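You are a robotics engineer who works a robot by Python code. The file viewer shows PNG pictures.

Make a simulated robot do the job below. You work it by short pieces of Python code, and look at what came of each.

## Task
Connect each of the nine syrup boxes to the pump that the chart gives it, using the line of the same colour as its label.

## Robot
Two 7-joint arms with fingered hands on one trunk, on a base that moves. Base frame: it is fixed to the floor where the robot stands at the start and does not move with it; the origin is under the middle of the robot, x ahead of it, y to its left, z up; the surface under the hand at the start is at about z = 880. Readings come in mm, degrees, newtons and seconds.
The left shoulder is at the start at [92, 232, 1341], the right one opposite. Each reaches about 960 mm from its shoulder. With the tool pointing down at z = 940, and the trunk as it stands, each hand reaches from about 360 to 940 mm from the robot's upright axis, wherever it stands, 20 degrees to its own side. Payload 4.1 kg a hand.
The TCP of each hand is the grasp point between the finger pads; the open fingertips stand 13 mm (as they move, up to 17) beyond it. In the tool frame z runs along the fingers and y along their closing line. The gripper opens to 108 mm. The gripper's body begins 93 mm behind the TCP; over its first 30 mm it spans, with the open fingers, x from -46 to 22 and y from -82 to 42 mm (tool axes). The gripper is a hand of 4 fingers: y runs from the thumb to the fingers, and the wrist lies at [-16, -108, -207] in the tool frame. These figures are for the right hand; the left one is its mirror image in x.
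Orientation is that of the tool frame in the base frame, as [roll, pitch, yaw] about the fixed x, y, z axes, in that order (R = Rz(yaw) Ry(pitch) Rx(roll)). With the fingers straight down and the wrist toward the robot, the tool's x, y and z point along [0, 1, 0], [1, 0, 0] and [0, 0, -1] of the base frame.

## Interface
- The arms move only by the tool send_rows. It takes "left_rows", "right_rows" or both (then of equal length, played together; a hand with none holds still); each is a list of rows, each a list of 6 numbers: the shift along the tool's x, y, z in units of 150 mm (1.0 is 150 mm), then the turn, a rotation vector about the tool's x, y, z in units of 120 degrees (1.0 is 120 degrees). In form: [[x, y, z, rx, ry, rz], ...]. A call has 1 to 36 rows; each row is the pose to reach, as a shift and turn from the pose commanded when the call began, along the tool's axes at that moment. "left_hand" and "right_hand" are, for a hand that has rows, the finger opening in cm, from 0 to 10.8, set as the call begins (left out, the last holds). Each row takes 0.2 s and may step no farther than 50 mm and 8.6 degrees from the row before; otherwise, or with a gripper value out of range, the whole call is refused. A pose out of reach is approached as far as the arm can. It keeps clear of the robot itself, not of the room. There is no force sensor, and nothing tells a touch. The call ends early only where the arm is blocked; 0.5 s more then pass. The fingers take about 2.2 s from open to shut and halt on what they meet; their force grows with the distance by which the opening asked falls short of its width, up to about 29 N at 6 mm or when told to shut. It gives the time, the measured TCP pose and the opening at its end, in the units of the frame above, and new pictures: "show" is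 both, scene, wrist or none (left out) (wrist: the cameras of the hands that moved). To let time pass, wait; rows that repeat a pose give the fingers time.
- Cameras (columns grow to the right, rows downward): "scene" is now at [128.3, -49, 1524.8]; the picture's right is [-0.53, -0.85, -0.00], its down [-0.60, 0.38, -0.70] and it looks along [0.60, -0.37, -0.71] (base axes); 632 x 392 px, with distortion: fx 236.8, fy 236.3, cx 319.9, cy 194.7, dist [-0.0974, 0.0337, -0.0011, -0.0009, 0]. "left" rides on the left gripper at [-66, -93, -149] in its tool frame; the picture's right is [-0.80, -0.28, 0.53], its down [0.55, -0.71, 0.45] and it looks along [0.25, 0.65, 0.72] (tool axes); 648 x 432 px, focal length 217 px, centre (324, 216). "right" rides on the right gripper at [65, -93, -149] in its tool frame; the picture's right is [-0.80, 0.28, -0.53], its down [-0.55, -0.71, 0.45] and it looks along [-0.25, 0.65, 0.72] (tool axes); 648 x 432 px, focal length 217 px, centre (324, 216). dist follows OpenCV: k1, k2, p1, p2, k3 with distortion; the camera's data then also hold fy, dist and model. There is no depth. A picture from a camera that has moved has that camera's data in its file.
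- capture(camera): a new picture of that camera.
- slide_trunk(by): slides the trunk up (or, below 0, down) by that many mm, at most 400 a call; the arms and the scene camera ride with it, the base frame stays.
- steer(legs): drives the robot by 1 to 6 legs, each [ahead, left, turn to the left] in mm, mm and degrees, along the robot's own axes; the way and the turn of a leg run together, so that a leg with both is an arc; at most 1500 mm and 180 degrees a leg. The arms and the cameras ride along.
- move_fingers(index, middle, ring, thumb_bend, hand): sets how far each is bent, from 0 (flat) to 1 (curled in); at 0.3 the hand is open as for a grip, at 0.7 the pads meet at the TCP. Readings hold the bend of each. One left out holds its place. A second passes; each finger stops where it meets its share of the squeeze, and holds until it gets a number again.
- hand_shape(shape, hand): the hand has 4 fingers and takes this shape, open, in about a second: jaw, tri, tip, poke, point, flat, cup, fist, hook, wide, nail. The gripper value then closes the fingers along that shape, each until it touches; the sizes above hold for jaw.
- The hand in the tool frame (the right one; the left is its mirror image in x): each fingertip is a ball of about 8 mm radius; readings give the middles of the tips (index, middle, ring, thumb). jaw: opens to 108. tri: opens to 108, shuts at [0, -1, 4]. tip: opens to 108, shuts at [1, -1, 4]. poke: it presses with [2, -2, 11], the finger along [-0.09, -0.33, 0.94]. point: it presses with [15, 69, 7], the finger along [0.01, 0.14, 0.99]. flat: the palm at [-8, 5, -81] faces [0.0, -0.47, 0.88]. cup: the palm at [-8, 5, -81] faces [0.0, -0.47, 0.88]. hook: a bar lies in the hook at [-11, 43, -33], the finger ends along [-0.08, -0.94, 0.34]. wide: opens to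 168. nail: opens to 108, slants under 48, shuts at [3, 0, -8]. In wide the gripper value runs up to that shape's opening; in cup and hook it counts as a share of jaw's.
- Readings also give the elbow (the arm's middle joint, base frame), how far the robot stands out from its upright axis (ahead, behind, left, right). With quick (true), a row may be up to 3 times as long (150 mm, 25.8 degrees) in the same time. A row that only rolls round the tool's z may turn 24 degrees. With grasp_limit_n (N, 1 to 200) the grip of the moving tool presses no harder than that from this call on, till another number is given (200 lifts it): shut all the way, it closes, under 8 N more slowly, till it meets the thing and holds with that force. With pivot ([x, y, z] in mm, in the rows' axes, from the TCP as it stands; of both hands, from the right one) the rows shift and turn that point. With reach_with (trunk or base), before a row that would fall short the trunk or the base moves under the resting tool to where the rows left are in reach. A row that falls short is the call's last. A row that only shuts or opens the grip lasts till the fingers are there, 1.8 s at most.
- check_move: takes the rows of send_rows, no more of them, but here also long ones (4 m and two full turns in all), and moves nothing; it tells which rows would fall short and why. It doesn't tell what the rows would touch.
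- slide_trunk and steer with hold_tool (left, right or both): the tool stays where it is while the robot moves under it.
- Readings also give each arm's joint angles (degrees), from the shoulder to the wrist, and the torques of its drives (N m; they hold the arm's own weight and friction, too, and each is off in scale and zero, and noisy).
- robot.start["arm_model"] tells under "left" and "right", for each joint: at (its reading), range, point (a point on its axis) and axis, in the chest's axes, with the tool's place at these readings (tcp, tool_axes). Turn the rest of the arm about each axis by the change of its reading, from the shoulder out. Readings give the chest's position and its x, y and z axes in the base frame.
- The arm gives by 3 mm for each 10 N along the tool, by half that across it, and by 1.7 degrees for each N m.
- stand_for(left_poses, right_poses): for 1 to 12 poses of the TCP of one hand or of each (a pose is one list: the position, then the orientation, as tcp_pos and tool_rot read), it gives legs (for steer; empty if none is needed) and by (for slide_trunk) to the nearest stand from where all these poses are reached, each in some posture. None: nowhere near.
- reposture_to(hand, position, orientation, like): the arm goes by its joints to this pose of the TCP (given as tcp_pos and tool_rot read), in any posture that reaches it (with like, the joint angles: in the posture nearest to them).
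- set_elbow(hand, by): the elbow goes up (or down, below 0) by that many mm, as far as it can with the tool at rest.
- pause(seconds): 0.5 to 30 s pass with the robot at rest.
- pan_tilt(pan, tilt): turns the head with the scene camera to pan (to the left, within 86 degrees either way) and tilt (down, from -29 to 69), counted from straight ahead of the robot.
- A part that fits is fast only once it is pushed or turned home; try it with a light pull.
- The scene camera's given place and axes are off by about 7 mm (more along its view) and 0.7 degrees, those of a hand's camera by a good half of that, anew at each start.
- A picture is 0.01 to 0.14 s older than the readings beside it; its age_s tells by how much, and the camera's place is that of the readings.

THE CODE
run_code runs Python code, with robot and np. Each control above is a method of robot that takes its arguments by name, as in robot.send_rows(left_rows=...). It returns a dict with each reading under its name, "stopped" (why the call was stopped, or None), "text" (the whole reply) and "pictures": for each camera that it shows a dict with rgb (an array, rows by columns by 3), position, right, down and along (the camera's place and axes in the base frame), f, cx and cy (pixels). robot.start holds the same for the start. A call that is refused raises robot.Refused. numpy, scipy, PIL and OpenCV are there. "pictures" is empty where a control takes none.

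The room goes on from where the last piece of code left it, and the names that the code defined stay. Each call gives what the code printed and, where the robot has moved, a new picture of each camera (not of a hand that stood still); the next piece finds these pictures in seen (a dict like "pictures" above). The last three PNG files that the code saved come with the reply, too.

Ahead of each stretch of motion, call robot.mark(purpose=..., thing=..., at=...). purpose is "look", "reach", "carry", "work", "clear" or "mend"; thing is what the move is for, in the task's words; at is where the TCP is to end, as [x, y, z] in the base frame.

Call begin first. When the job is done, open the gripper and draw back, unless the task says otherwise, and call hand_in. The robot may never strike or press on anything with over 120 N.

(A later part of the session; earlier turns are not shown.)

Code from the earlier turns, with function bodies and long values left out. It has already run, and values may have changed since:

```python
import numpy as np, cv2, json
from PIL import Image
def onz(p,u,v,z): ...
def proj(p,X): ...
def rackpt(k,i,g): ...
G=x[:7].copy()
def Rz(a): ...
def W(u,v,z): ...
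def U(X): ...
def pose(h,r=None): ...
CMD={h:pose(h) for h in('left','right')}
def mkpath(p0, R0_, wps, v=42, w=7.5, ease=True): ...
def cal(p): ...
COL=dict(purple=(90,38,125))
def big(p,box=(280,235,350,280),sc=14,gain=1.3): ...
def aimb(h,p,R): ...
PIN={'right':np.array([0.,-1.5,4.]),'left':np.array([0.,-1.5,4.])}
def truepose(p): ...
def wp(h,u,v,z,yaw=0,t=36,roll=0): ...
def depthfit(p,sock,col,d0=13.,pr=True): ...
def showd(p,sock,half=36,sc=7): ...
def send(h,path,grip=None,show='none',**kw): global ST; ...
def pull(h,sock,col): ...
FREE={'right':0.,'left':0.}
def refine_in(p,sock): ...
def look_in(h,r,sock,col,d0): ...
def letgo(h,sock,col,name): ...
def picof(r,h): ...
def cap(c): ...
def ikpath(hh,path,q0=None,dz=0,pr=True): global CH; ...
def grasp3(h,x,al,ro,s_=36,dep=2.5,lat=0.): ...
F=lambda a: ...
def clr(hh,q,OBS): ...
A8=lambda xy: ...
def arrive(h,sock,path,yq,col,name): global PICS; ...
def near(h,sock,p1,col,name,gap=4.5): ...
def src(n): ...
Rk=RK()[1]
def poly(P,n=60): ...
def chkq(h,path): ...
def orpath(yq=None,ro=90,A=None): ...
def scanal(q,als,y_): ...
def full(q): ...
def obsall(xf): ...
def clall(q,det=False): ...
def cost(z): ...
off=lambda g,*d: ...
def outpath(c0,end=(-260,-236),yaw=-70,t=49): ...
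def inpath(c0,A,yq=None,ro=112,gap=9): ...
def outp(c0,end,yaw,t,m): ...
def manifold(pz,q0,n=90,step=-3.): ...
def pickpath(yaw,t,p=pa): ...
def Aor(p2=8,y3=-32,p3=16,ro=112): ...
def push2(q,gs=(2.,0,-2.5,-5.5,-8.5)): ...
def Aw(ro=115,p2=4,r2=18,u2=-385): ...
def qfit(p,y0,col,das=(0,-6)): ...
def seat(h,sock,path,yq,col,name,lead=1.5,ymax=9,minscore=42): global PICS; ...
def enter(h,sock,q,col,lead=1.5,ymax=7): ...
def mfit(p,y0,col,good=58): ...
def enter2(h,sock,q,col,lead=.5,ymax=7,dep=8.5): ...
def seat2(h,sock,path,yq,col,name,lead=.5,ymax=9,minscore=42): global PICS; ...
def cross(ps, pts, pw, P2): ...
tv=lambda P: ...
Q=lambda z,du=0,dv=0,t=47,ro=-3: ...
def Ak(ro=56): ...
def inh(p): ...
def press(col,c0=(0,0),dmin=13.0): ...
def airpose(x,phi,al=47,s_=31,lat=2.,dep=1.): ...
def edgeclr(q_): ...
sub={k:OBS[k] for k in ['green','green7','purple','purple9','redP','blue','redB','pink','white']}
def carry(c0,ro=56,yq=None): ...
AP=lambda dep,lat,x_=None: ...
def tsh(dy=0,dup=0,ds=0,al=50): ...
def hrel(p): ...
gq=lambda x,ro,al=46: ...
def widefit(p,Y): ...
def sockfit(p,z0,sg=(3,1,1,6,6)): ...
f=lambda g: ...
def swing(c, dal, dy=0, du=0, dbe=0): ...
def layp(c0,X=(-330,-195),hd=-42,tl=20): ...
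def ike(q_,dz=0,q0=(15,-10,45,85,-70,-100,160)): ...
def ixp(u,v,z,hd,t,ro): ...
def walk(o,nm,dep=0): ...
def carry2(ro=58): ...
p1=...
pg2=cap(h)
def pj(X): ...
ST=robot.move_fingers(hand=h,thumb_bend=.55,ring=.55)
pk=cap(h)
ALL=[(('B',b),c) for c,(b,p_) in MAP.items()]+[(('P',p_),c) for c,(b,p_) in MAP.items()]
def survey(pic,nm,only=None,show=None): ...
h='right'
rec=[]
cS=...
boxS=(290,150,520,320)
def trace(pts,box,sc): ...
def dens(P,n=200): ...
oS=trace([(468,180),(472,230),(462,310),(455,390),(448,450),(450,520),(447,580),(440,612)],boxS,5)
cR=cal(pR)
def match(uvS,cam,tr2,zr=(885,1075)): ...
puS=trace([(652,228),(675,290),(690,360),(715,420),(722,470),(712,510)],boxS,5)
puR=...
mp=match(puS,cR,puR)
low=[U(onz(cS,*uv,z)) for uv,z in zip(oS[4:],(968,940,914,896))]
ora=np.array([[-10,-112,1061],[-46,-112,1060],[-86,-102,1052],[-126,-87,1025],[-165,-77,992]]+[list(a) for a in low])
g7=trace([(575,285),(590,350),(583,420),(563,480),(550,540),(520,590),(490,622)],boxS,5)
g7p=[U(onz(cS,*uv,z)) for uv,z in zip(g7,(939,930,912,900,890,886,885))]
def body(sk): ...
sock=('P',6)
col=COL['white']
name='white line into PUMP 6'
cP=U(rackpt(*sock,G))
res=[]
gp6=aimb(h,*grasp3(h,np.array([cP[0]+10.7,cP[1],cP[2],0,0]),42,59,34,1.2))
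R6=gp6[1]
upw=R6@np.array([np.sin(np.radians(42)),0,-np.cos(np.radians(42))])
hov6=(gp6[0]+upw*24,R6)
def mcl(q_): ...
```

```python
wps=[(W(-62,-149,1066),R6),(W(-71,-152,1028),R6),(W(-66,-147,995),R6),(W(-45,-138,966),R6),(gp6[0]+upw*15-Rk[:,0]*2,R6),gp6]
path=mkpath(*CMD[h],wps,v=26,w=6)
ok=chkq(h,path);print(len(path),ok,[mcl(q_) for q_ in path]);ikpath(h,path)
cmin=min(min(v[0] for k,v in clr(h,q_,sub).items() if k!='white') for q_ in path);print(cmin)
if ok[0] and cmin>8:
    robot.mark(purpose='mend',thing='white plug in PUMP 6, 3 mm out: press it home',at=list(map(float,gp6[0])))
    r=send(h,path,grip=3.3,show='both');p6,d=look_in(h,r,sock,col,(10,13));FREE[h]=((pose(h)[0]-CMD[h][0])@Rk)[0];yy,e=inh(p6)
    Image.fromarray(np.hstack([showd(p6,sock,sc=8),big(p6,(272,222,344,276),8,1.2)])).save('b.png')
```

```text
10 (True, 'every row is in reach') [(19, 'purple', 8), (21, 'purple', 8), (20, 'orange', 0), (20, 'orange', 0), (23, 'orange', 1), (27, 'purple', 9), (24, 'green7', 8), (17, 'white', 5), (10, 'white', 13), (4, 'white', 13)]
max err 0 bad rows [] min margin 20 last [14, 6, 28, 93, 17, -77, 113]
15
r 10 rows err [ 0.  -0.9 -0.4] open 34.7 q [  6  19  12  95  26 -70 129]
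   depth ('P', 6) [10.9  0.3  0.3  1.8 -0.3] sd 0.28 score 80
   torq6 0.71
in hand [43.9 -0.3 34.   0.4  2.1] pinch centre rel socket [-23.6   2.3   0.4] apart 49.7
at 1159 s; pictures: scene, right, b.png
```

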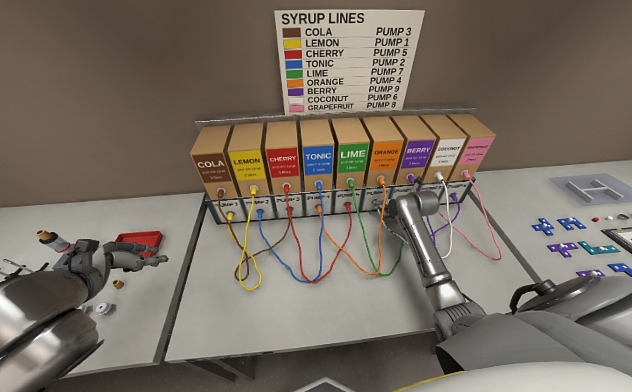

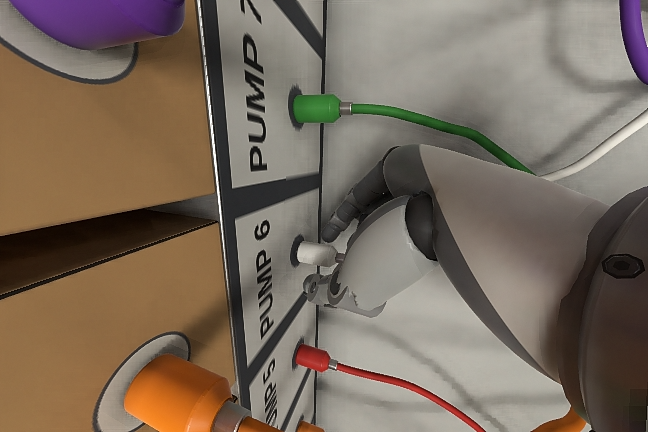

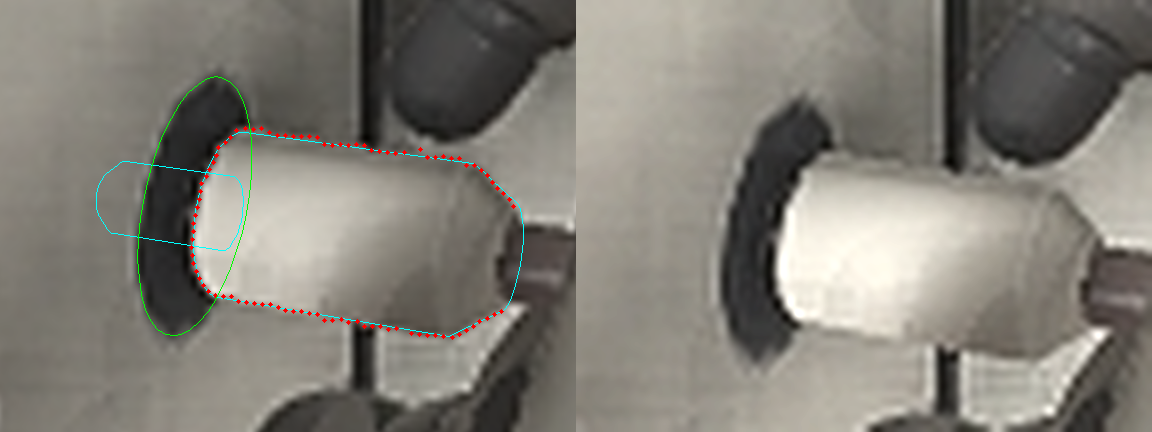

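```python
p4,d=press(col,(-1.5,-.5));print('depth',d,p4['tips'].tolist())
Image.fromarray(np.hstack([showd(p4,sock,sc=8),big(p4,(272,222,344,276),8,1.2)])).save('b.png')
```

```text
r 4 rows err [-0.1 -1.8  0.8] open 15.5 q [  6  19  12  95  26 -70 129]
   depth ('P', 6) [11.   0.2  0.2  0.6  0.4] sd 0.41 score 51
   torq6 0.73
in hand [42.6 -0.3 34.3 -1.7  1.1] pinch centre rel socket [-23.   -1.   -2.2] apart 30.8
r 6 rows err [-6.  -1.2 -0.4] open 8.8 q [  7  19  12  94  26 -70 129]
   depth ('P', 6) [14.1  0.3  0.2  0.9 -0.1] sd 0.37 score 50
   torq6 3.86
in hand [42.8 -0.4 33.8 -1.6  0.4] pinch centre rel socket [-19.3  -0.   -0.9] apart 27.4
depth 14.138873872380719 [[0.9, 13.0, 5.4], [-9.4, -2.7, -63.2], [-26.5, -4.5, -71.3], [-0.6, -14.3, 3.3]]
at 1162 s; pictures: scene, right, b.png
```

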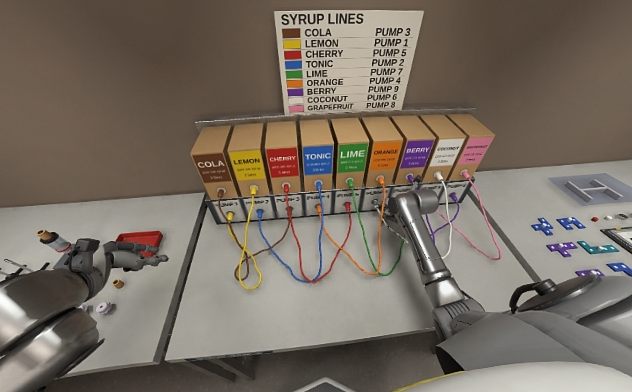

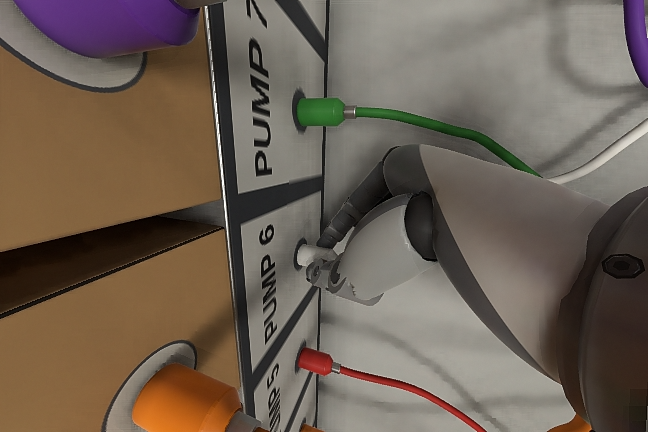

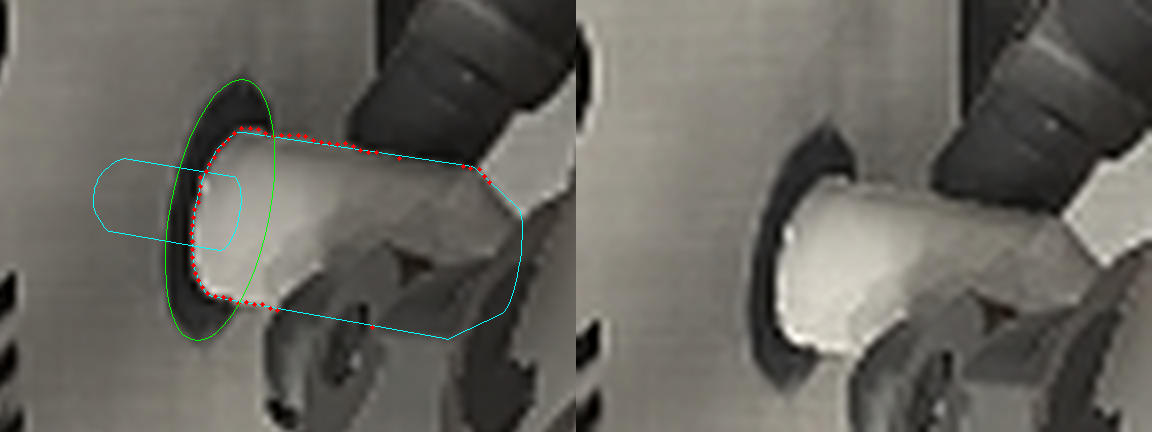

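```python
okp=pull(h,sock,col);print('holds',okp)
if okp:
    p5,d5=letgo(h,sock,col,name);print('depth after release',d5,ST[h+'_fingertips'])
    survey(p5,'p5',only=[('P',4),('P',5),('P',6),('P',7),('B',6)],show='a.png');survey(p6,'p6',only=[('P',5),('P',7),('B',6)],show='b.png')
```

```text
r 2 rows err [ 0.6 -2.6  1.3] open 8.1 q [  6  19  12  95  26 -70 129]
   depth ('P', 6) [14.1  0.3  0.1  0.2  0. ] sd 0.38 score 51
   torq6 0.58
holds True
r 5 rows err [ 0.5 -0.2  2.2] open 32.9 q [  5  21  14  97  28 -72 129]
   depth ('P', 6) [13.9  0.  -0.1  0.4 -0. ] sd 0.38 score 58
depth after release 13.944645583289079 [[-0.1, 22.1, 4.3], [-9.3, -4.1, -51.1], [-27.1, -8.2, -58.7], [-1.6, -24.0, 3.0]]
p5 ('B', 6) orange px [202. 393.] dist 134 depth 13.6 score 127
p5 ('P', 5) red px [308. 359.] dist 282 depth 13.6 score 67
p5 ('P', 6) white px [309. 267.] dist 210 depth 13.9 score 58
p5 ('P', 7) green px [310. 141.] dist 184 depth 14.4 score 87
p6 ('B', 6) orange px [176. 391.] dist 110 depth 13.2 score 153
p6 ('P', 5) red px [309. 356.] dist 256 depth 13.5 score 72
p6 ('P', 7) green px [312. 108.] dist 172 depth 14.1 score 97
at 1165 s; pictures: scene, right, c.png, a.png, b.png
```

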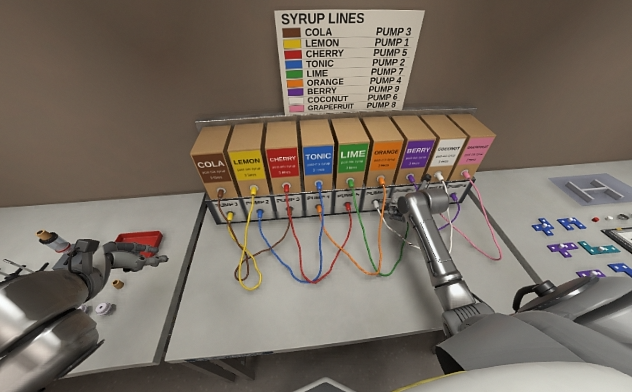

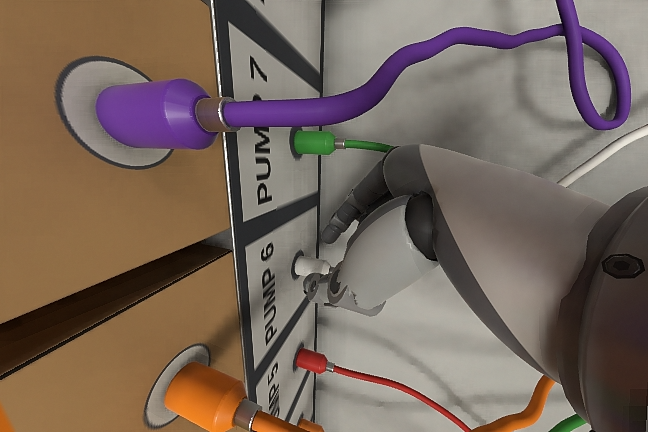

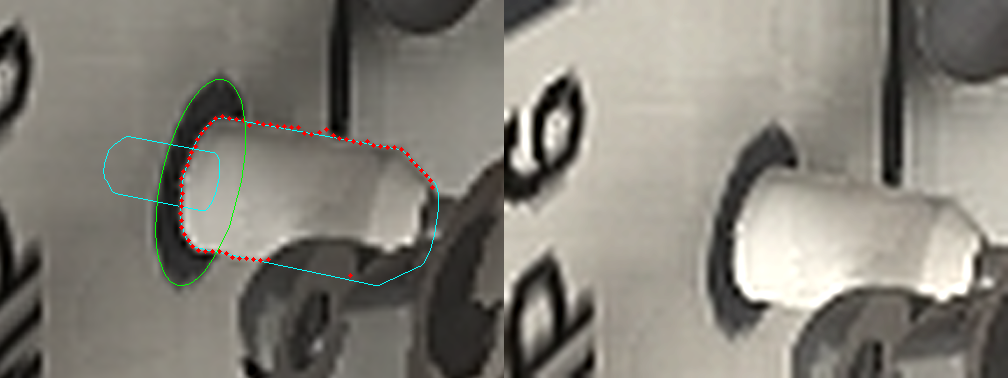

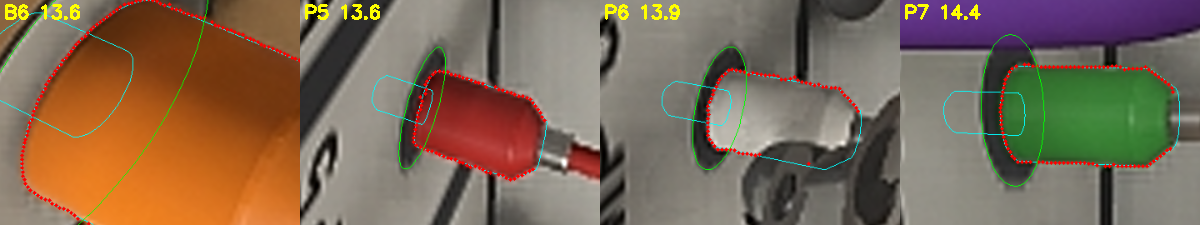

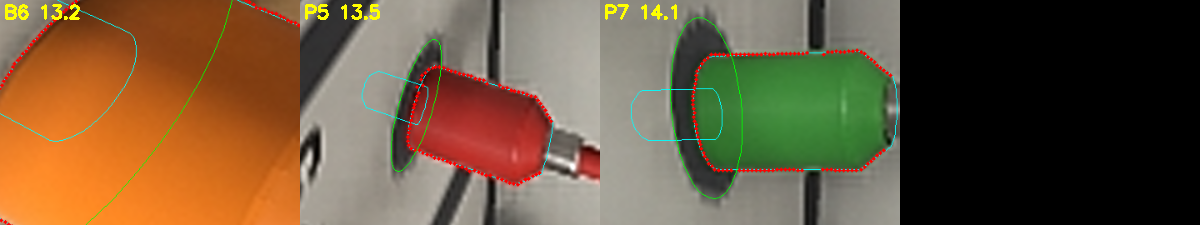

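```python
Rn=CMD[h][1]
def camat(q_):
    pc_=cal(p5);t_,R_=truepose(p5);d_=dict(pc_)
    M=q_[1]@R_.T;d_['position']=q_[0]+M@(pc_['position']-t_)
    for k in('right','down','along'): d_[k]=M@pc_[k]
    return d_
for (u,v,z) in [(-85,-300,1125),(-85,-330,1125),(-100,-330,1120),(-75,-330,1130)]:
    q_=(W(u,v,z),Rn);c_=camat(q_)
    print(u,v,z,chkq(h,[q_])[0],mcl(q_),'cam',np.round(U(c_['position'])),[(sk,np.round(np.ravel(proj(c_,(rackpt(*sk,G)-Rk[:,0]*12)[None]))).tolist()) for sk in (('B',7),('B',8),('B',9),('P',8),('P',9))])
```

```text
-85 -300 1125 True (40, 'white', 6) cam [-134. -380. 1281.] [(('B', 7), [285.0, 279.0]), (('B', 8), [283.0, 193.0]), (('B', 9), [280.0, 83.0]), (('P', 8), [319.0, 182.0]), (('P', 9), [321.0, 107.0])]
-85 -330 1125 True (38, 'white', 5) cam [-134. -410. 1281.] [(('B', 7), [285.0, 298.0]), (('B', 8), [284.0, 218.0]), (('B', 9), [281.0, 115.0]), (('P', 8), [319.0, 200.0]), (('P', 9), [320.0, 129.0])]
-100 -330 1120 True (37, 'white', 5) cam [-149. -410. 1276.] [(('B', 7), [273.0, 298.0]), (('B', 8), [270.0, 217.0]), (('B', 9), [266.0, 115.0]), (('P', 8), [309.0, 199.0]), (('P', 9), [310.0, 128.0])]
-75 -330 1130 True (41, 'white', 5) cam [-124. -410. 1286.] [(('B', 7), [294.0, 298.0]), (('B', 8), [293.0, 218.0]), (('B', 9), [292.0, 116.0]), (('P', 8), [325.0, 200.0]), (('P', 9), [327.0, 129.0])]
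at 1165 s; pictures: scene
```

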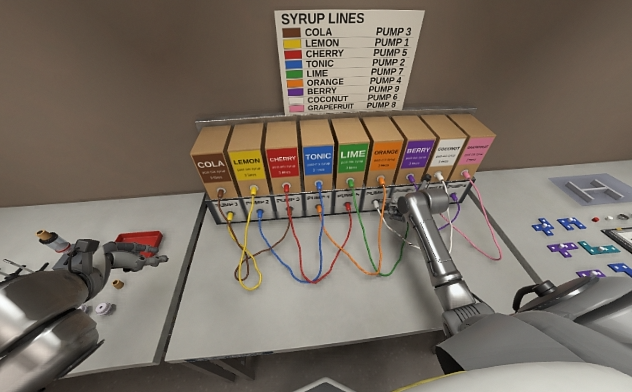

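```python
print(U(CMD[h][0]))
wps=[(W(-50,-140,972),Rn),(W(-69,-148,1002),Rn),(W(-76,-152,1045),Rn),(W(-84,-165,1108),Rn),(W(-86,-215,1132),Rn),(W(-85,-305,1128),Rn)]
path=mkpath(*CMD[h],wps,v=36,w=6)
ok=chkq(h,path);cs=[mcl(q_) for q_ in path];print(len(path),ok,cs)
if ok[0] and min(c[0] for c in cs)>10:
    robot.mark(purpose='clear',thing='white line in PUMP 6',at=list(map(float,path[-1][0])))
    r=send(h,path,show='both');pv=picof(r,h);survey(pv,'pv',show='a.png')
```

```text
[ -32.6 -135.9  955.2]
11 (True, 'every row is in reach') [(20, 'green7', 8), (27, 'purple', 9), (20, 'orange', 1), (23, 'orange', 0), (32, 'purple', 7), (46, 'purple', 6), (50, 'purple', 5), (53, 'purple', 5), (55, 'white', 7), (46, 'white', 6), (43, 'white', 6)]
r 11 rows err [-0.1 -1.3  0.5] open 32.8 q [  1  38  36 108  50 -94 124]
pv ('B', 5) green px [289. 405.] dist 463 depth 14.4 score 46
pv ('B', 6) orange px [288. 349.] dist 375 depth 14.2 score 45
pv ('B', 7) purple px [286. 281.] dist 302 depth 14.1 score 54
pv ('B', 8) white px [284. 198.] dist 260 depth 13.6 score 55
pv ('B', 9) pink px [282.  91.] dist 263 depth 12.7 score 40
pv ('P', 4) orange px [315. 385.] dist 617 depth 15.9 score 29
pv ('P', 5) red px [316. 345.] dist 531 depth 14.6 score 31
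pv ('P', 6) white px [317. 300.] dist 456 depth 12.5 score 21
pv ('P', 7) green px [318. 247.] dist 399 depth 14.5 score 30
pv ('P', 8) pink px [320. 185.] dist 368 depth 14.2 score 34
pv ('P', 9) purple px [321. 113.] dist 370 depth 13.6 score 44
at 1169 s; pictures: scene, right, a.png
```

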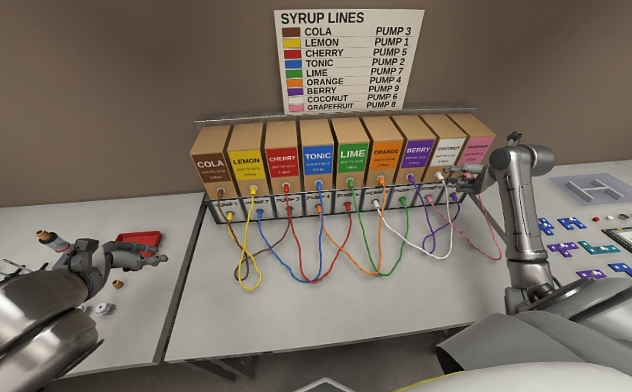

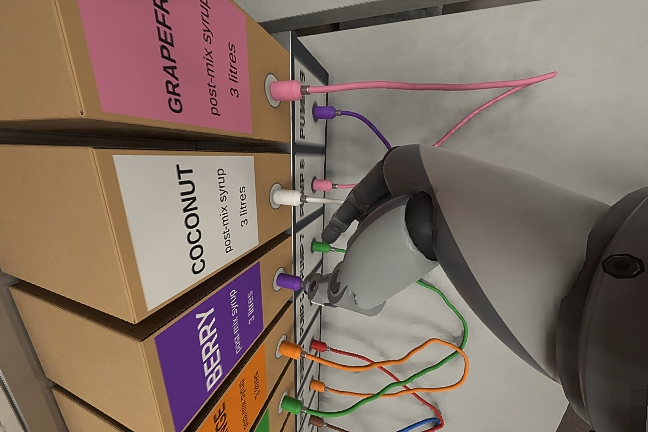

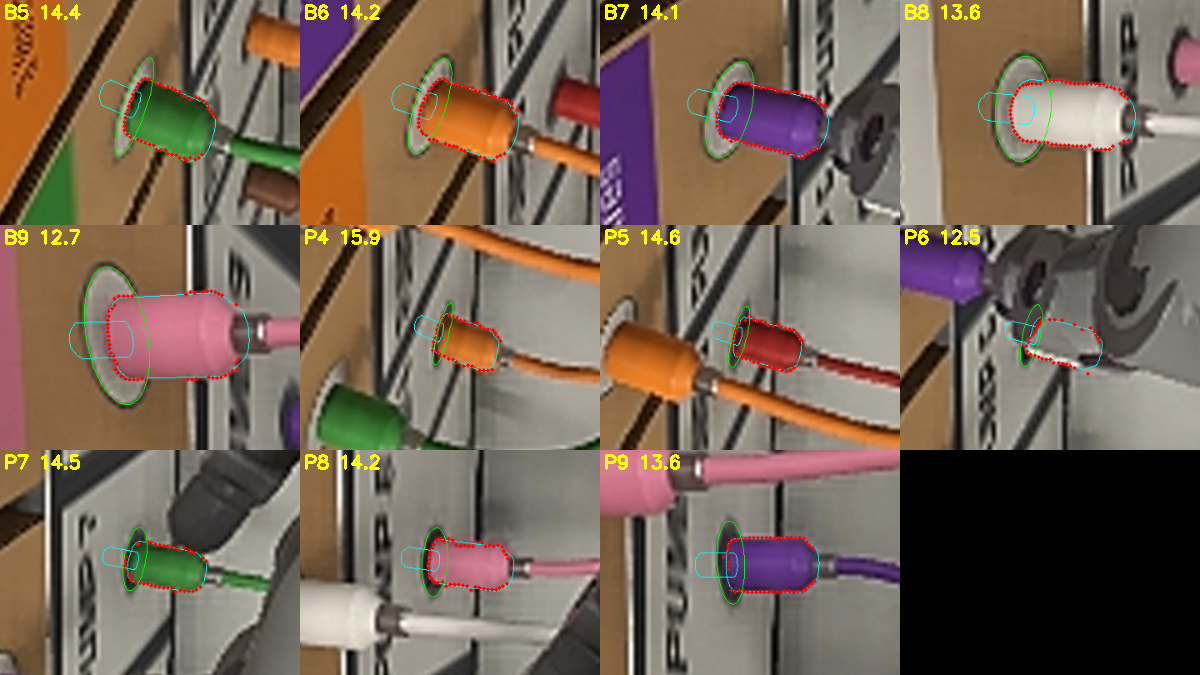

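```python
caps=[cap('right') for k in range(6)]
for c_ in caps:
    out=[]
    for sk,cn in ((('B',9),'pink'),(('B',8),'white'),(('B',7),'purple'),(('P',8),'pink'),(('P',9),'purple')):
        q_=dict(c_);refine_in(q_,sk);out.append((sk,round(depthfit(q_,sk,COL[cn],(11,14),pr=False),1),round(q_['dscore'])))
    print(out)
pav={k:v for k,v in caps[0].items() if k in('rgb','position','right','down','along','f','cx','cy','cam','tool','tips','cmd','t','raw','age_s')}
pav['rgb']=np.mean([c_['rgb'].astype(float) for c_ in caps],0).round().astype(np.uint8)
tl=[]
for sk,cn in ((('B',9),'pink'),(('B',8),'white')):
    q_=dict(pav);refine_in(q_,sk);depthfit(q_,sk,COL[cn],(11,14));tl.append(showd(q_,sk,sc=10))
Image.fromarray(np.hstack(tl)).save('a.png')
Image.fromarray(np.vstack([big(pav,(258,68,322,114),14,1.1),big(pav,(258,175,322,221),14,1.1)])).save('b.png')
```

```text
[(('B', 9), np.float64(12.7), 40), (('B', 8), np.float64(13.6), 56), (('B', 7), np.float64(14.1), 54), (('P', 8), np.float64(14.3), 32), (('P', 9), np.float64(13.7), 43)]
[(('B', 9), np.float64(12.7), 38), (('B', 8), np.float64(13.7), 56), (('B', 7), np.float64(14.1), 54), (('P', 8), np.float64(14.3), 32), (('P', 9), np.float64(13.6), 43)]
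[(('B', 9), np.float64(12.7), 40), (('B', 8), np.float64(13.7), 56), (('B', 7), np.float64(14.1), 55), (('P', 8), np.float64(14.3), 32), (('P', 9), np.float64(13.7), 44)]
[(('B', 9), np.float64(12.7), 39), (('B', 8), np.float64(13.7), 57), (('B', 7), np.float64(14.1), 54), (('P', 8), np.float64(14.2), 32), (('P', 9), np.float64(13.7), 43)]
[(('B', 9), np.float64(12.8), 39), (('B', 8), np.float64(13.7), 55), (('B', 7), np.float64(14.1), 54), (('P', 8), np.float64(14.3), 31), (('P', 9), np.float64(13.7), 43)]
[(('B', 9), np.float64(12.7), 40), (('B', 8), np.float64(13.7), 56), (('B', 7), np.float64(14.1), 55), (('P', 8), np.float64(14.3), 33), (('P', 9), np.float64(13.7), 42)]
   depth ('B', 9) [12.7  0.3  0.  -1.   1.2] sd 0.48 score 41
   depth ('B', 8) [13.7  0.5  0.   0.7 -0.8] sd 0.46 score 55
at 1169 s; pictures: a.png, b.png
```

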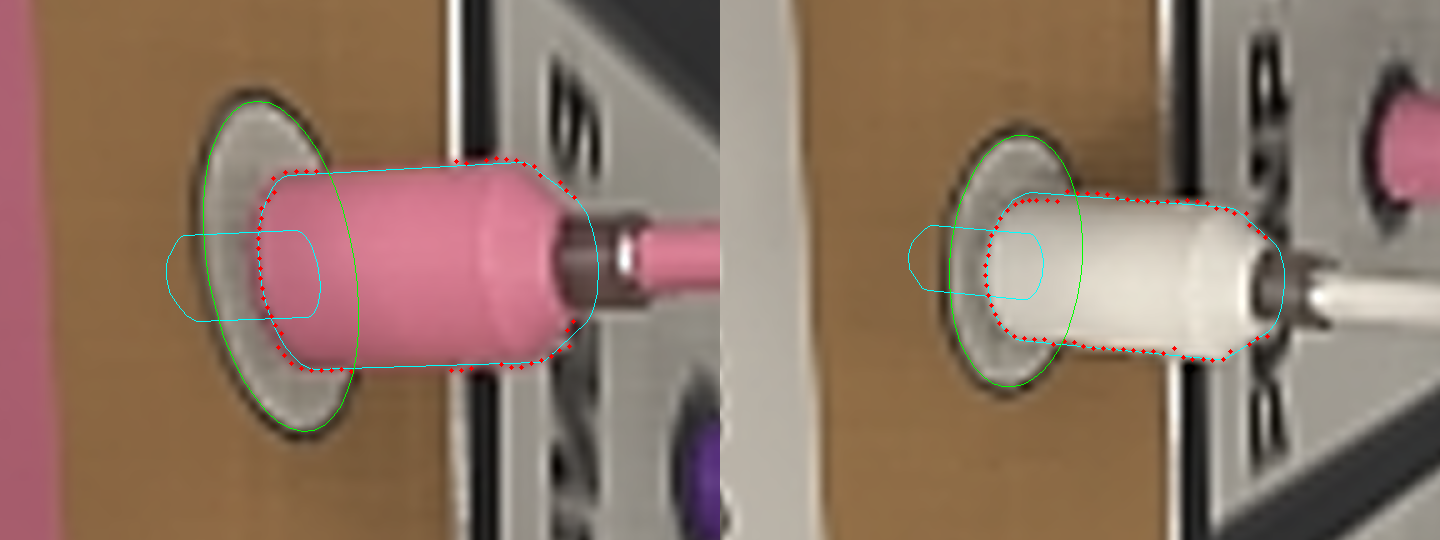

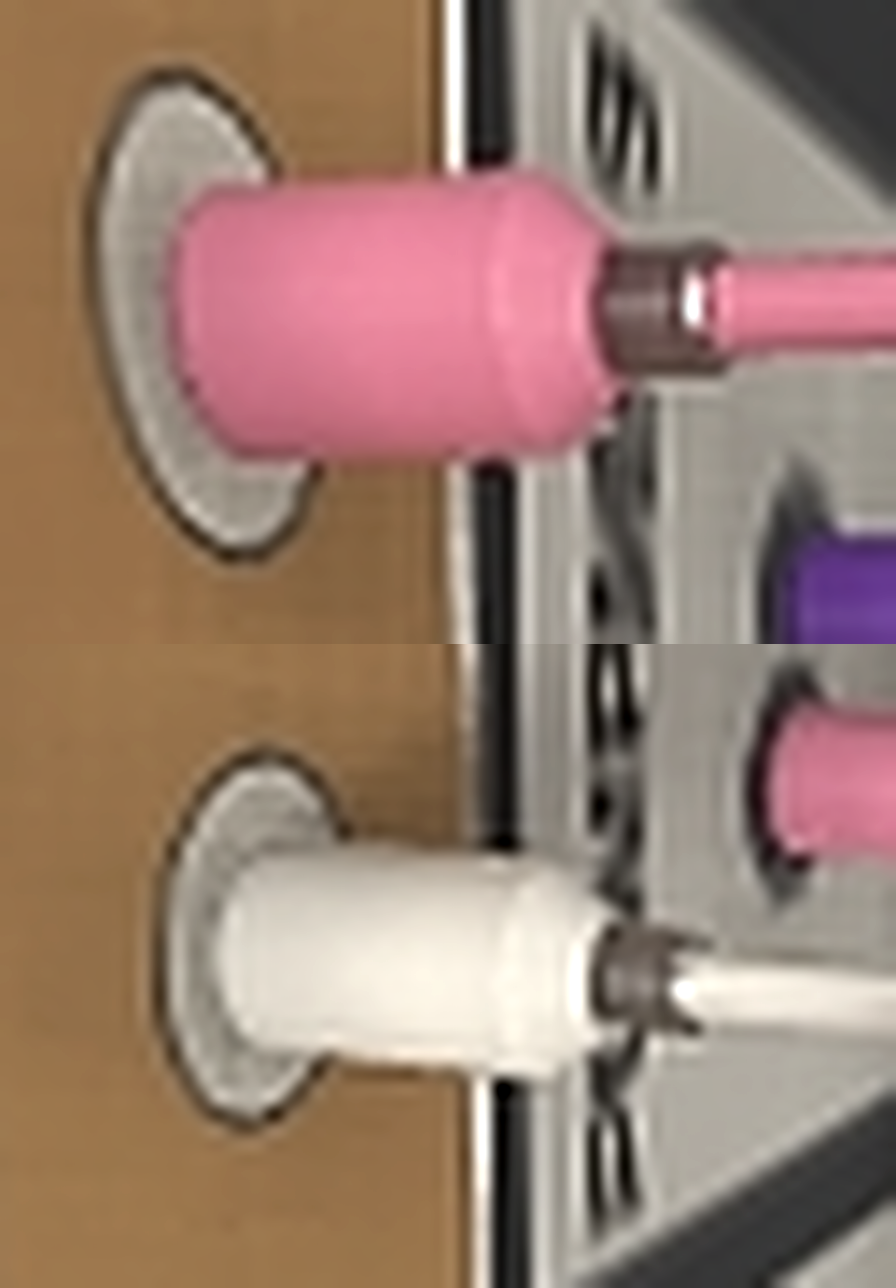

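```python
from scipy.ndimage import map_coordinates
import matplotlib
def prof(pic,sk,rad=4.):
    q_=dict(pic);refine_in(q_,sk);pc_=cal(q_);c=rackpt(*sk,G);e=Rk[:,0]
    n=pc_['position']-c;n=n-e*(n@e);n/=np.linalg.norm(n)
    ss=np.arange(15,50,.1);X=c+n*rad-np.outer(ss,e);uv=proj(pc_,X)
    Y=cv2.cvtColor(pic['rgb'],cv2.COLOR_RGB2GRAY).astype(float)
    return ss,map_coordinates(Y,[uv[:,1],uv[:,0]],order=3),q_
canvas=np.full((520,1200,3),255,np.uint8)
for sk,cl in ((('B',9),(255,80,160)),(('B',8),(120,120,120)),(('B',6),(255,140,0)),(('B',5),(0,160,0)),(('P',8),(200,0,0)),(('P',9),(100,0,200))):
    ss,Y,q_=prof(pav,sk);dY=np.gradient(Y,ss)
    m=(ss>22)&(ss<34);k=np.argmin(np.where(m,dY,1e9));m2=(ss>ss[k]+2)&(ss<ss[k]+12);k2=np.argmax(np.where(m2,dY,-1e9))
    print(sk,'dark starts at',round(ss[k],1),'bright again at',round(ss[k2],1))
    cv2.polylines(canvas,[np.stack([(ss-15)*34,510-Y*1.9],1).astype(np.int32)],False,cl,2)
for s_ in range(15,50,5): cv2.putText(canvas,str(s_),((s_-15)*34,515),0,.5,(0,0,0),1)
Image.fromarray(canvas).save('a.png')
# earlier pictures of B9
for t,nm,o in rec:
    if t>935:
        try:
            pc_=cal(o);X=rackpt('B',9,G)-Rk[:,0]*12;uv=np.ravel(proj(pc_,X[None]))
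            if (X-pc_['position'])@pc_['along']>40 and 15<uv[0]<633 and 12<uv[1]<420:
                q_=dict(o);refine_in(q_,('B',9));d_=depthfit(q_,('B',9),COL['pink'],(11,14),pr=False)
                if q_['dscore']>25: print(round(t),nm,np.round(uv),np.round(U(pc_['position'])),round(d_,1),round(q_['dscore']))
        except Exception as ex: pass
```

```text
Traceback (most recent call last):
  File "code626", line 2, in <module>
    import matplotlib
ModuleNotFoundError: No module named 'matplotlib'
at 1169 s; pictures: none, as the robot has not moved
```

```python
def prof(pic,sk,rad=4.):
    q_=dict(pic);refine_in(q_,sk);pc_=cal(q_);c=rackpt(*sk,G);e=Rk[:,0]
    n=pc_['position']-c;n=n-e*(n@e);n/=np.linalg.norm(n)
    ss=np.arange(15,50,.1);X=c+n*rad-np.outer(ss,e);uv=proj(pc_,X)
    Y=cv2.cvtColor(pic['rgb'],cv2.COLOR_RGB2GRAY).astype(float)
    return ss,map_coordinates(Y,[uv[:,1],uv[:,0]],order=3),q_
canvas=np.full((520,1200,3),255,np.uint8)
for sk,cl in ((('B',9),(255,80,160)),(('B',8),(120,120,120)),(('B',6),(255,140,0)),(('B',5),(0,160,0)),(('P',8),(200,0,0)),(('P',9),(100,0,200))):
    ss,Y,q_=prof(pav,sk);dY=np.gradient(Y,ss)
    m=(ss>22)&(ss<34);k=np.argmin(np.where(m,dY,1e9));m2=(ss>ss[k]+2)&(ss<ss[k]+12);k2=np.argmax(np.where(m2,dY,-1e9))
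    print(sk,'dark starts at',round(ss[k],1),'bright again at',round(ss[k2],1))
    cv2.polylines(canvas,[np.stack([(ss-15)*34,510-Y*1.9],1).astype(np.int32)],False,cl,2)
for s_ in range(15,50,5): cv2.putText(canvas,str(s_),((s_-15)*34,515),0,.5,(0,0,0),1)
Image.fromarray(canvas).save('a.png')
for t,nm,o in rec:
    if t>935:
        try:
            pc_=cal(o);X=rackpt('B',9,G)-Rk[:,0]*12;uv=np.ravel(proj(pc_,X[None]))
            if (X-pc_['position'])@pc_['along']>40 and 15<uv[0]<633 and 12<uv[1]<420:
                q_=dict(o);refine_in(q_,('B',9));d_=depthfit(q_,('B',9),COL['pink'],(11,14),pr=False)
                if q_['dscore']>25: print(round(t),nm,np.round(uv),np.round(U(pc_['position'])),round(d_,1),round(q_['dscore']))
        except Exception as ex: pass
```

```text
('B', 9) dark starts at 32.3 bright again at 39.8
('B', 8) dark starts at 32.0 bright again at 39.6
('B', 6) dark starts at 32.4 bright again at 39.1
('B', 5) dark starts at 31.9 bright again at 38.9
('P', 8) dark starts at 32.1 bright again at 38.8
('P', 9) dark starts at 26.5 bright again at 38.5
at 1169 s; pictures: a.png
```

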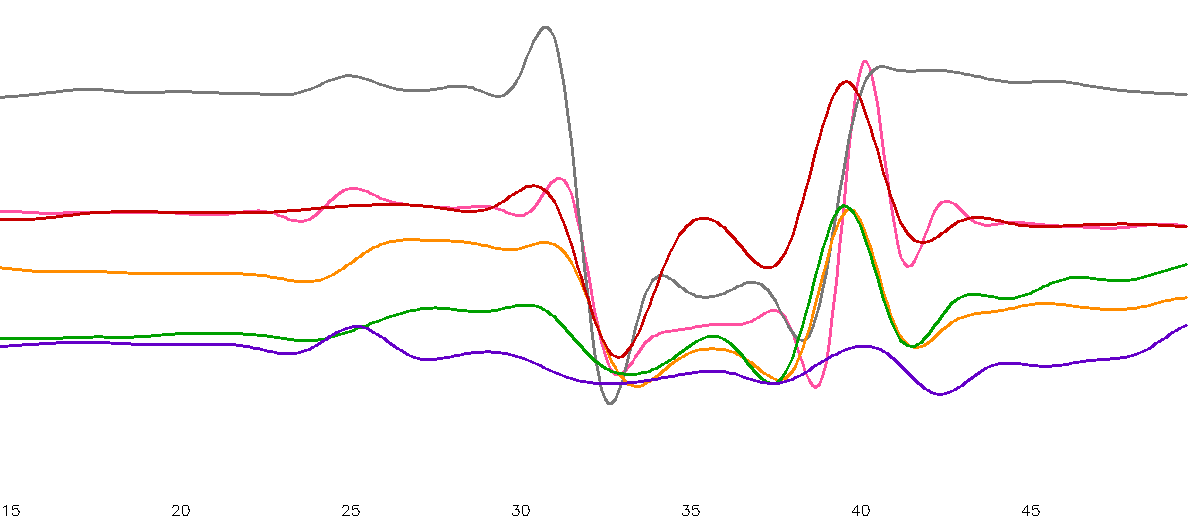

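```python
left=[('B',1),('B',2),('B',3),('B',4),('P',1),('P',2),('P',3),('P',4)]
survey(p1,'p1',only=left,show='a.png');survey(pg2,'pg2',only=left);survey(pk,'pk',only=left)
capsL=[cap('left') for k in range(5)]
pavL={k:v for k,v in capsL[0].items() if k in('rgb','position','right','down','along','f','cx','cy','cam','tool','tips','cmd','t','raw','age_s')}
pavL['rgb']=np.mean([c_['rgb'].astype(float) for c_ in capsL],0).round().astype(np.uint8)
h='left';survey(pavL,'L',show='b.png')
for sk in left+[('P',5)]:
    try:
        ss,Y,q_=prof(pavL,sk,3.5);dY=np.gradient(Y,ss);m=(ss>28)&(ss<37);k=np.argmin(np.where(m,dY,1e9));m2=(ss>36)&(ss<46);print(sk,'dark',round(ss[k],1),'peak',round(ss[np.argmax(np.where(m2,Y,-1))],1))
    except Exception as ex: print(sk,'-')
h='right'
```

```text
p1 ('B', 4) blue px [265. 393.] dist 367 depth 13.9 score 63
p1 ('P', 2) blue px [290. 401.] dist 617 depth 14.0 score 21
p1 ('P', 3) brown px [298. 367.] dist 520 depth 14.8 score 35
p1 ('P', 4) orange px [308. 326.] dist 431 depth 15.7 score 42
pg2 ('B', 4) blue px [275. 401.] dist 366 depth 14.2 score 57
   no ring
pg2 ('P', 2) blue px [294. 404.] dist 618 depth 15.0 score 19
pg2 ('P', 3) brown px [303. 371.] dist 521 depth 14.6 score 35
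pg2 ('P', 4) orange px [315. 331.] dist 430 depth 15.1 score 40
pk ('B', 4) blue px [275. 401.] dist 366 depth 14.1 score 57
   no ring
pk ('P', 2) blue px [294. 404.] dist 618 depth 16.6 score 19
pk ('P', 3) brown px [303. 371.] dist 521 depth 14.6 score 38
pk ('P', 4) orange px [315. 331.] dist 430 depth 15.2 score 40
L ('B', 1) brown px [437. 193.] dist 443 depth 14.1 score 27
L ('B', 2) yellow px [496. 229.] dist 472 depth 13.4 score 31
L ('B', 3) red px [562. 270.] dist 524 depth 13.5 score 46
L ('P', 1) yellow px [403. 228.] dist 518 depth 14.0 score 30
L ('P', 2) blue px [449. 259.] dist 543 depth 13.2 score 35
L ('P', 3) brown px [498. 292.] dist 589 depth 13.6 score 31
L ('P', 4) orange px [553. 329.] dist 651 depth 13.7 score 33
L ('P', 5) red px [614. 370.] dist 725 depth 13.1 score 41
('B', 1) dark 28.7 peak 40.0
('B', 2) dark 31.1 peak 40.1
('B', 3) dark 31.6 peak 40.6
('B', 4) dark 30.6 peak 39.4
('P', 1) dark 32.7 peak 41.2
('P', 2) dark 30.7 peak 40.7
('P', 3) dark 36.4 peak 40.6
('P', 4) dark 33.0 peak 40.7
('P', 5) dark 31.2 peak 41.1
at 1169 s; pictures: a.png, b.png
```

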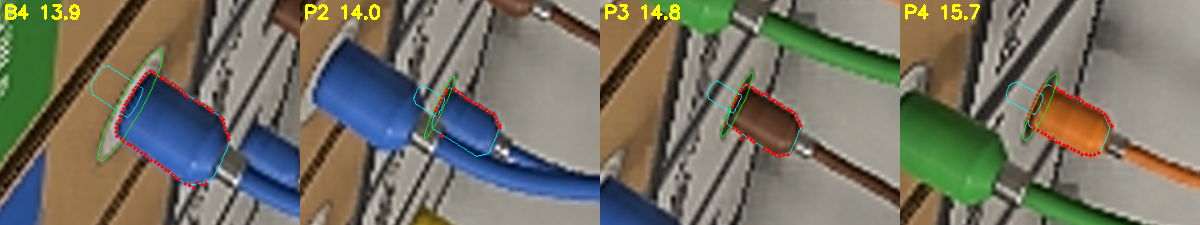

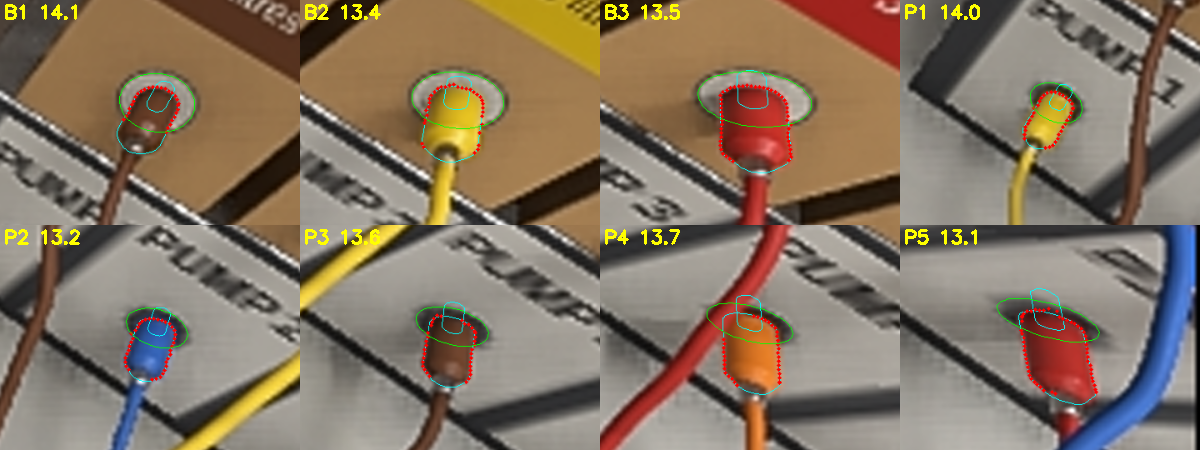

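```python
print(ST['left_opening'])
fin=wp(h,-270,-440,1150,5,38,35)
path=mkpath(*CMD[h],[fin],v=36,w=6)
ok=chkq(h,path);cs=[mcl(q_) for q_ in path];print(len(path),ok,cs);ikpath(h,path)
if ok[0] and min(c[0] for c in cs)>30:
    robot.mark(purpose='clear',thing='syrup lines, all connected',at=list(map(float,fin[0])))
    r=send(h,path,grip=7,grasp_limit_n=200,show='both');print(r['right_opening'],r['left_opening'])
    ps=cap('scene');Image.fromarray(big(ps,(170,0,530,310),3.6,1.1)).save('a.png')
    pz_=picof(r,h);survey(pz_,'end',only=[('P',6),('P',7),('P',8),('P',9),('B',6),('B',7),('B',8),('B',9)])
```

```text
31.5
9 (True, 'every row is in reach') [(46, 'white', 5), (54, 'white', 5), (72, 'white', 5), (96, 'white', 5), (112, 'pink', 5), (123, 'pink', 5), (138, 'pink', 5), (150, 'pink', 5), (157, 'pink', 5)]
max err 0 bad rows [] min margin 25 last [-30, 44, 52, 119, 57, -87, 104]
r 9 rows err [-0.4 -0.   1.7] open 71.6 q [-24  40  55 119  54 -94 101]
71.6 31.5
end ('B', 7) purple px [130. 349.] dist 465 depth 14.3 score 54
end ('B', 8) white px [156. 273.] dist 420 depth 13.7 score 45
end ('B', 9) pink px [181. 202.] dist 402 depth 13.3 score 21
end ('P', 6) white px [177. 381.] dist 600 depth 13.8 score 40
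end ('P', 7) green px [196. 323.] dist 543 depth 13.2 score 36
end ('P', 8) pink px [214. 268.] dist 505 depth 14.1 score 24
end ('P', 9) purple px [231. 215.] dist 490 depth 13.8 score 16
at 1171 s; pictures: scene, right, a.png
```

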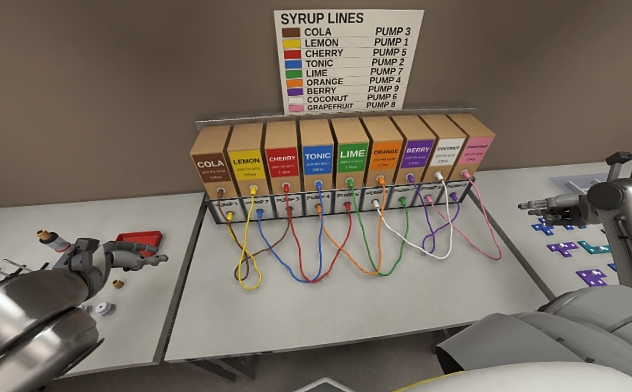

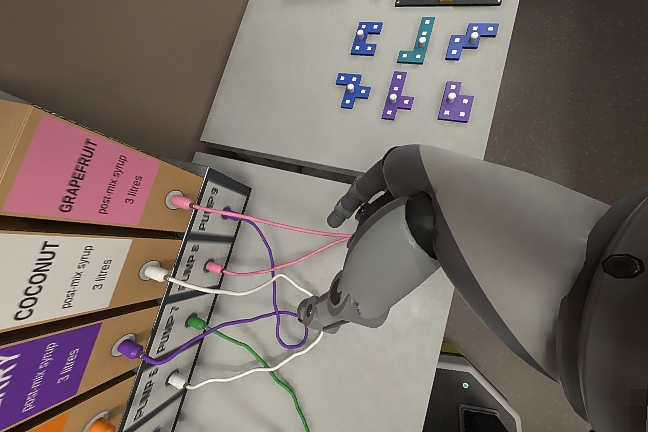

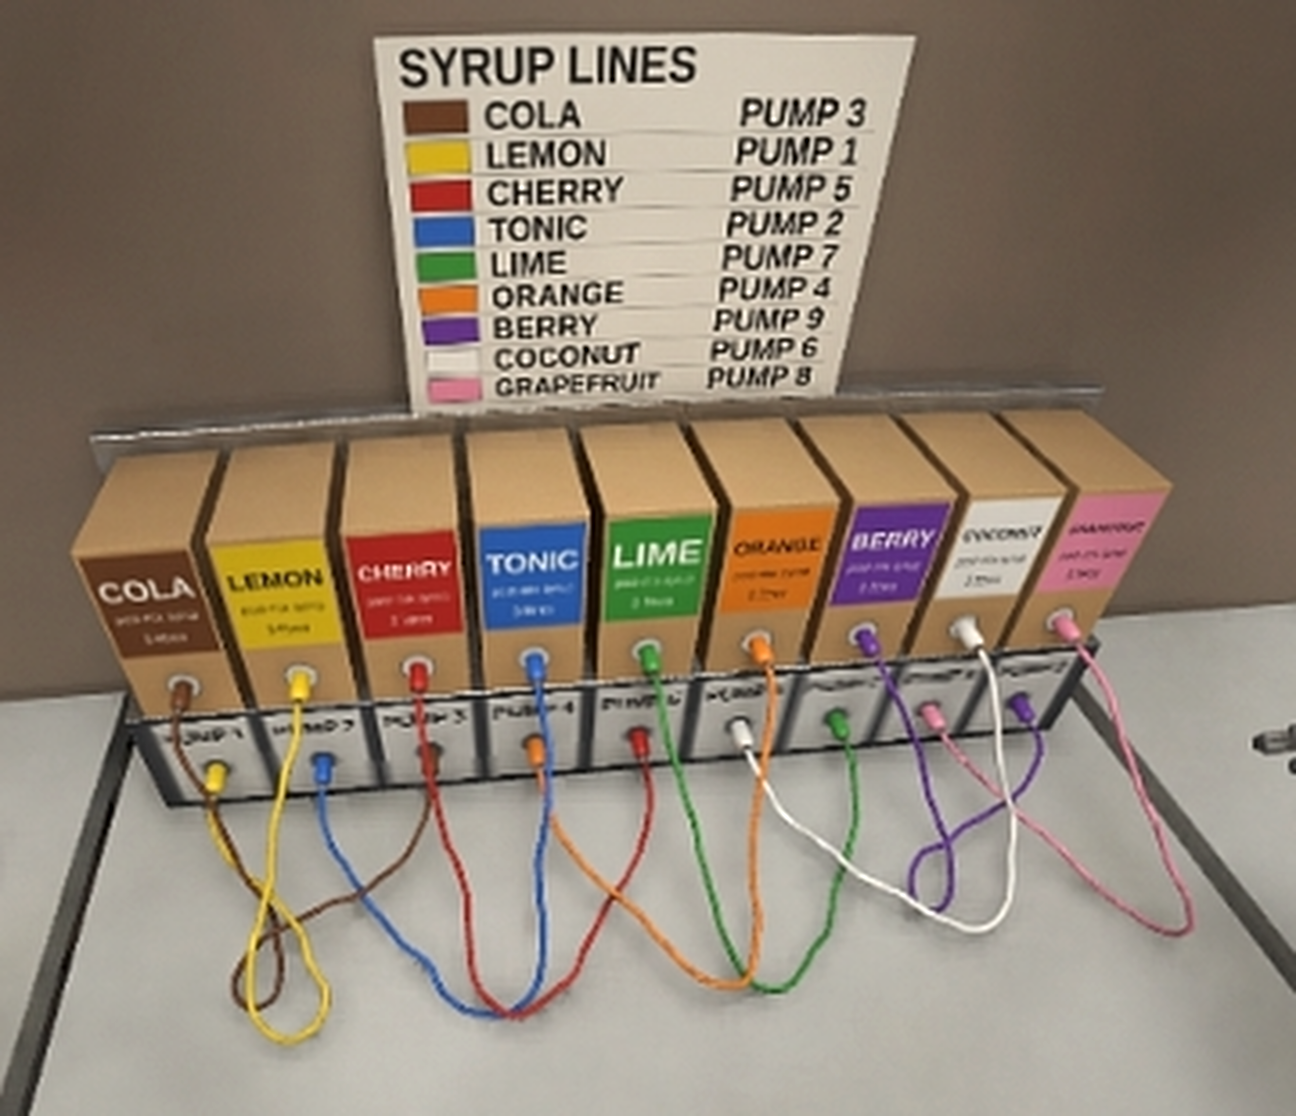

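Request:
hand_in()

```text
Handed in.
```

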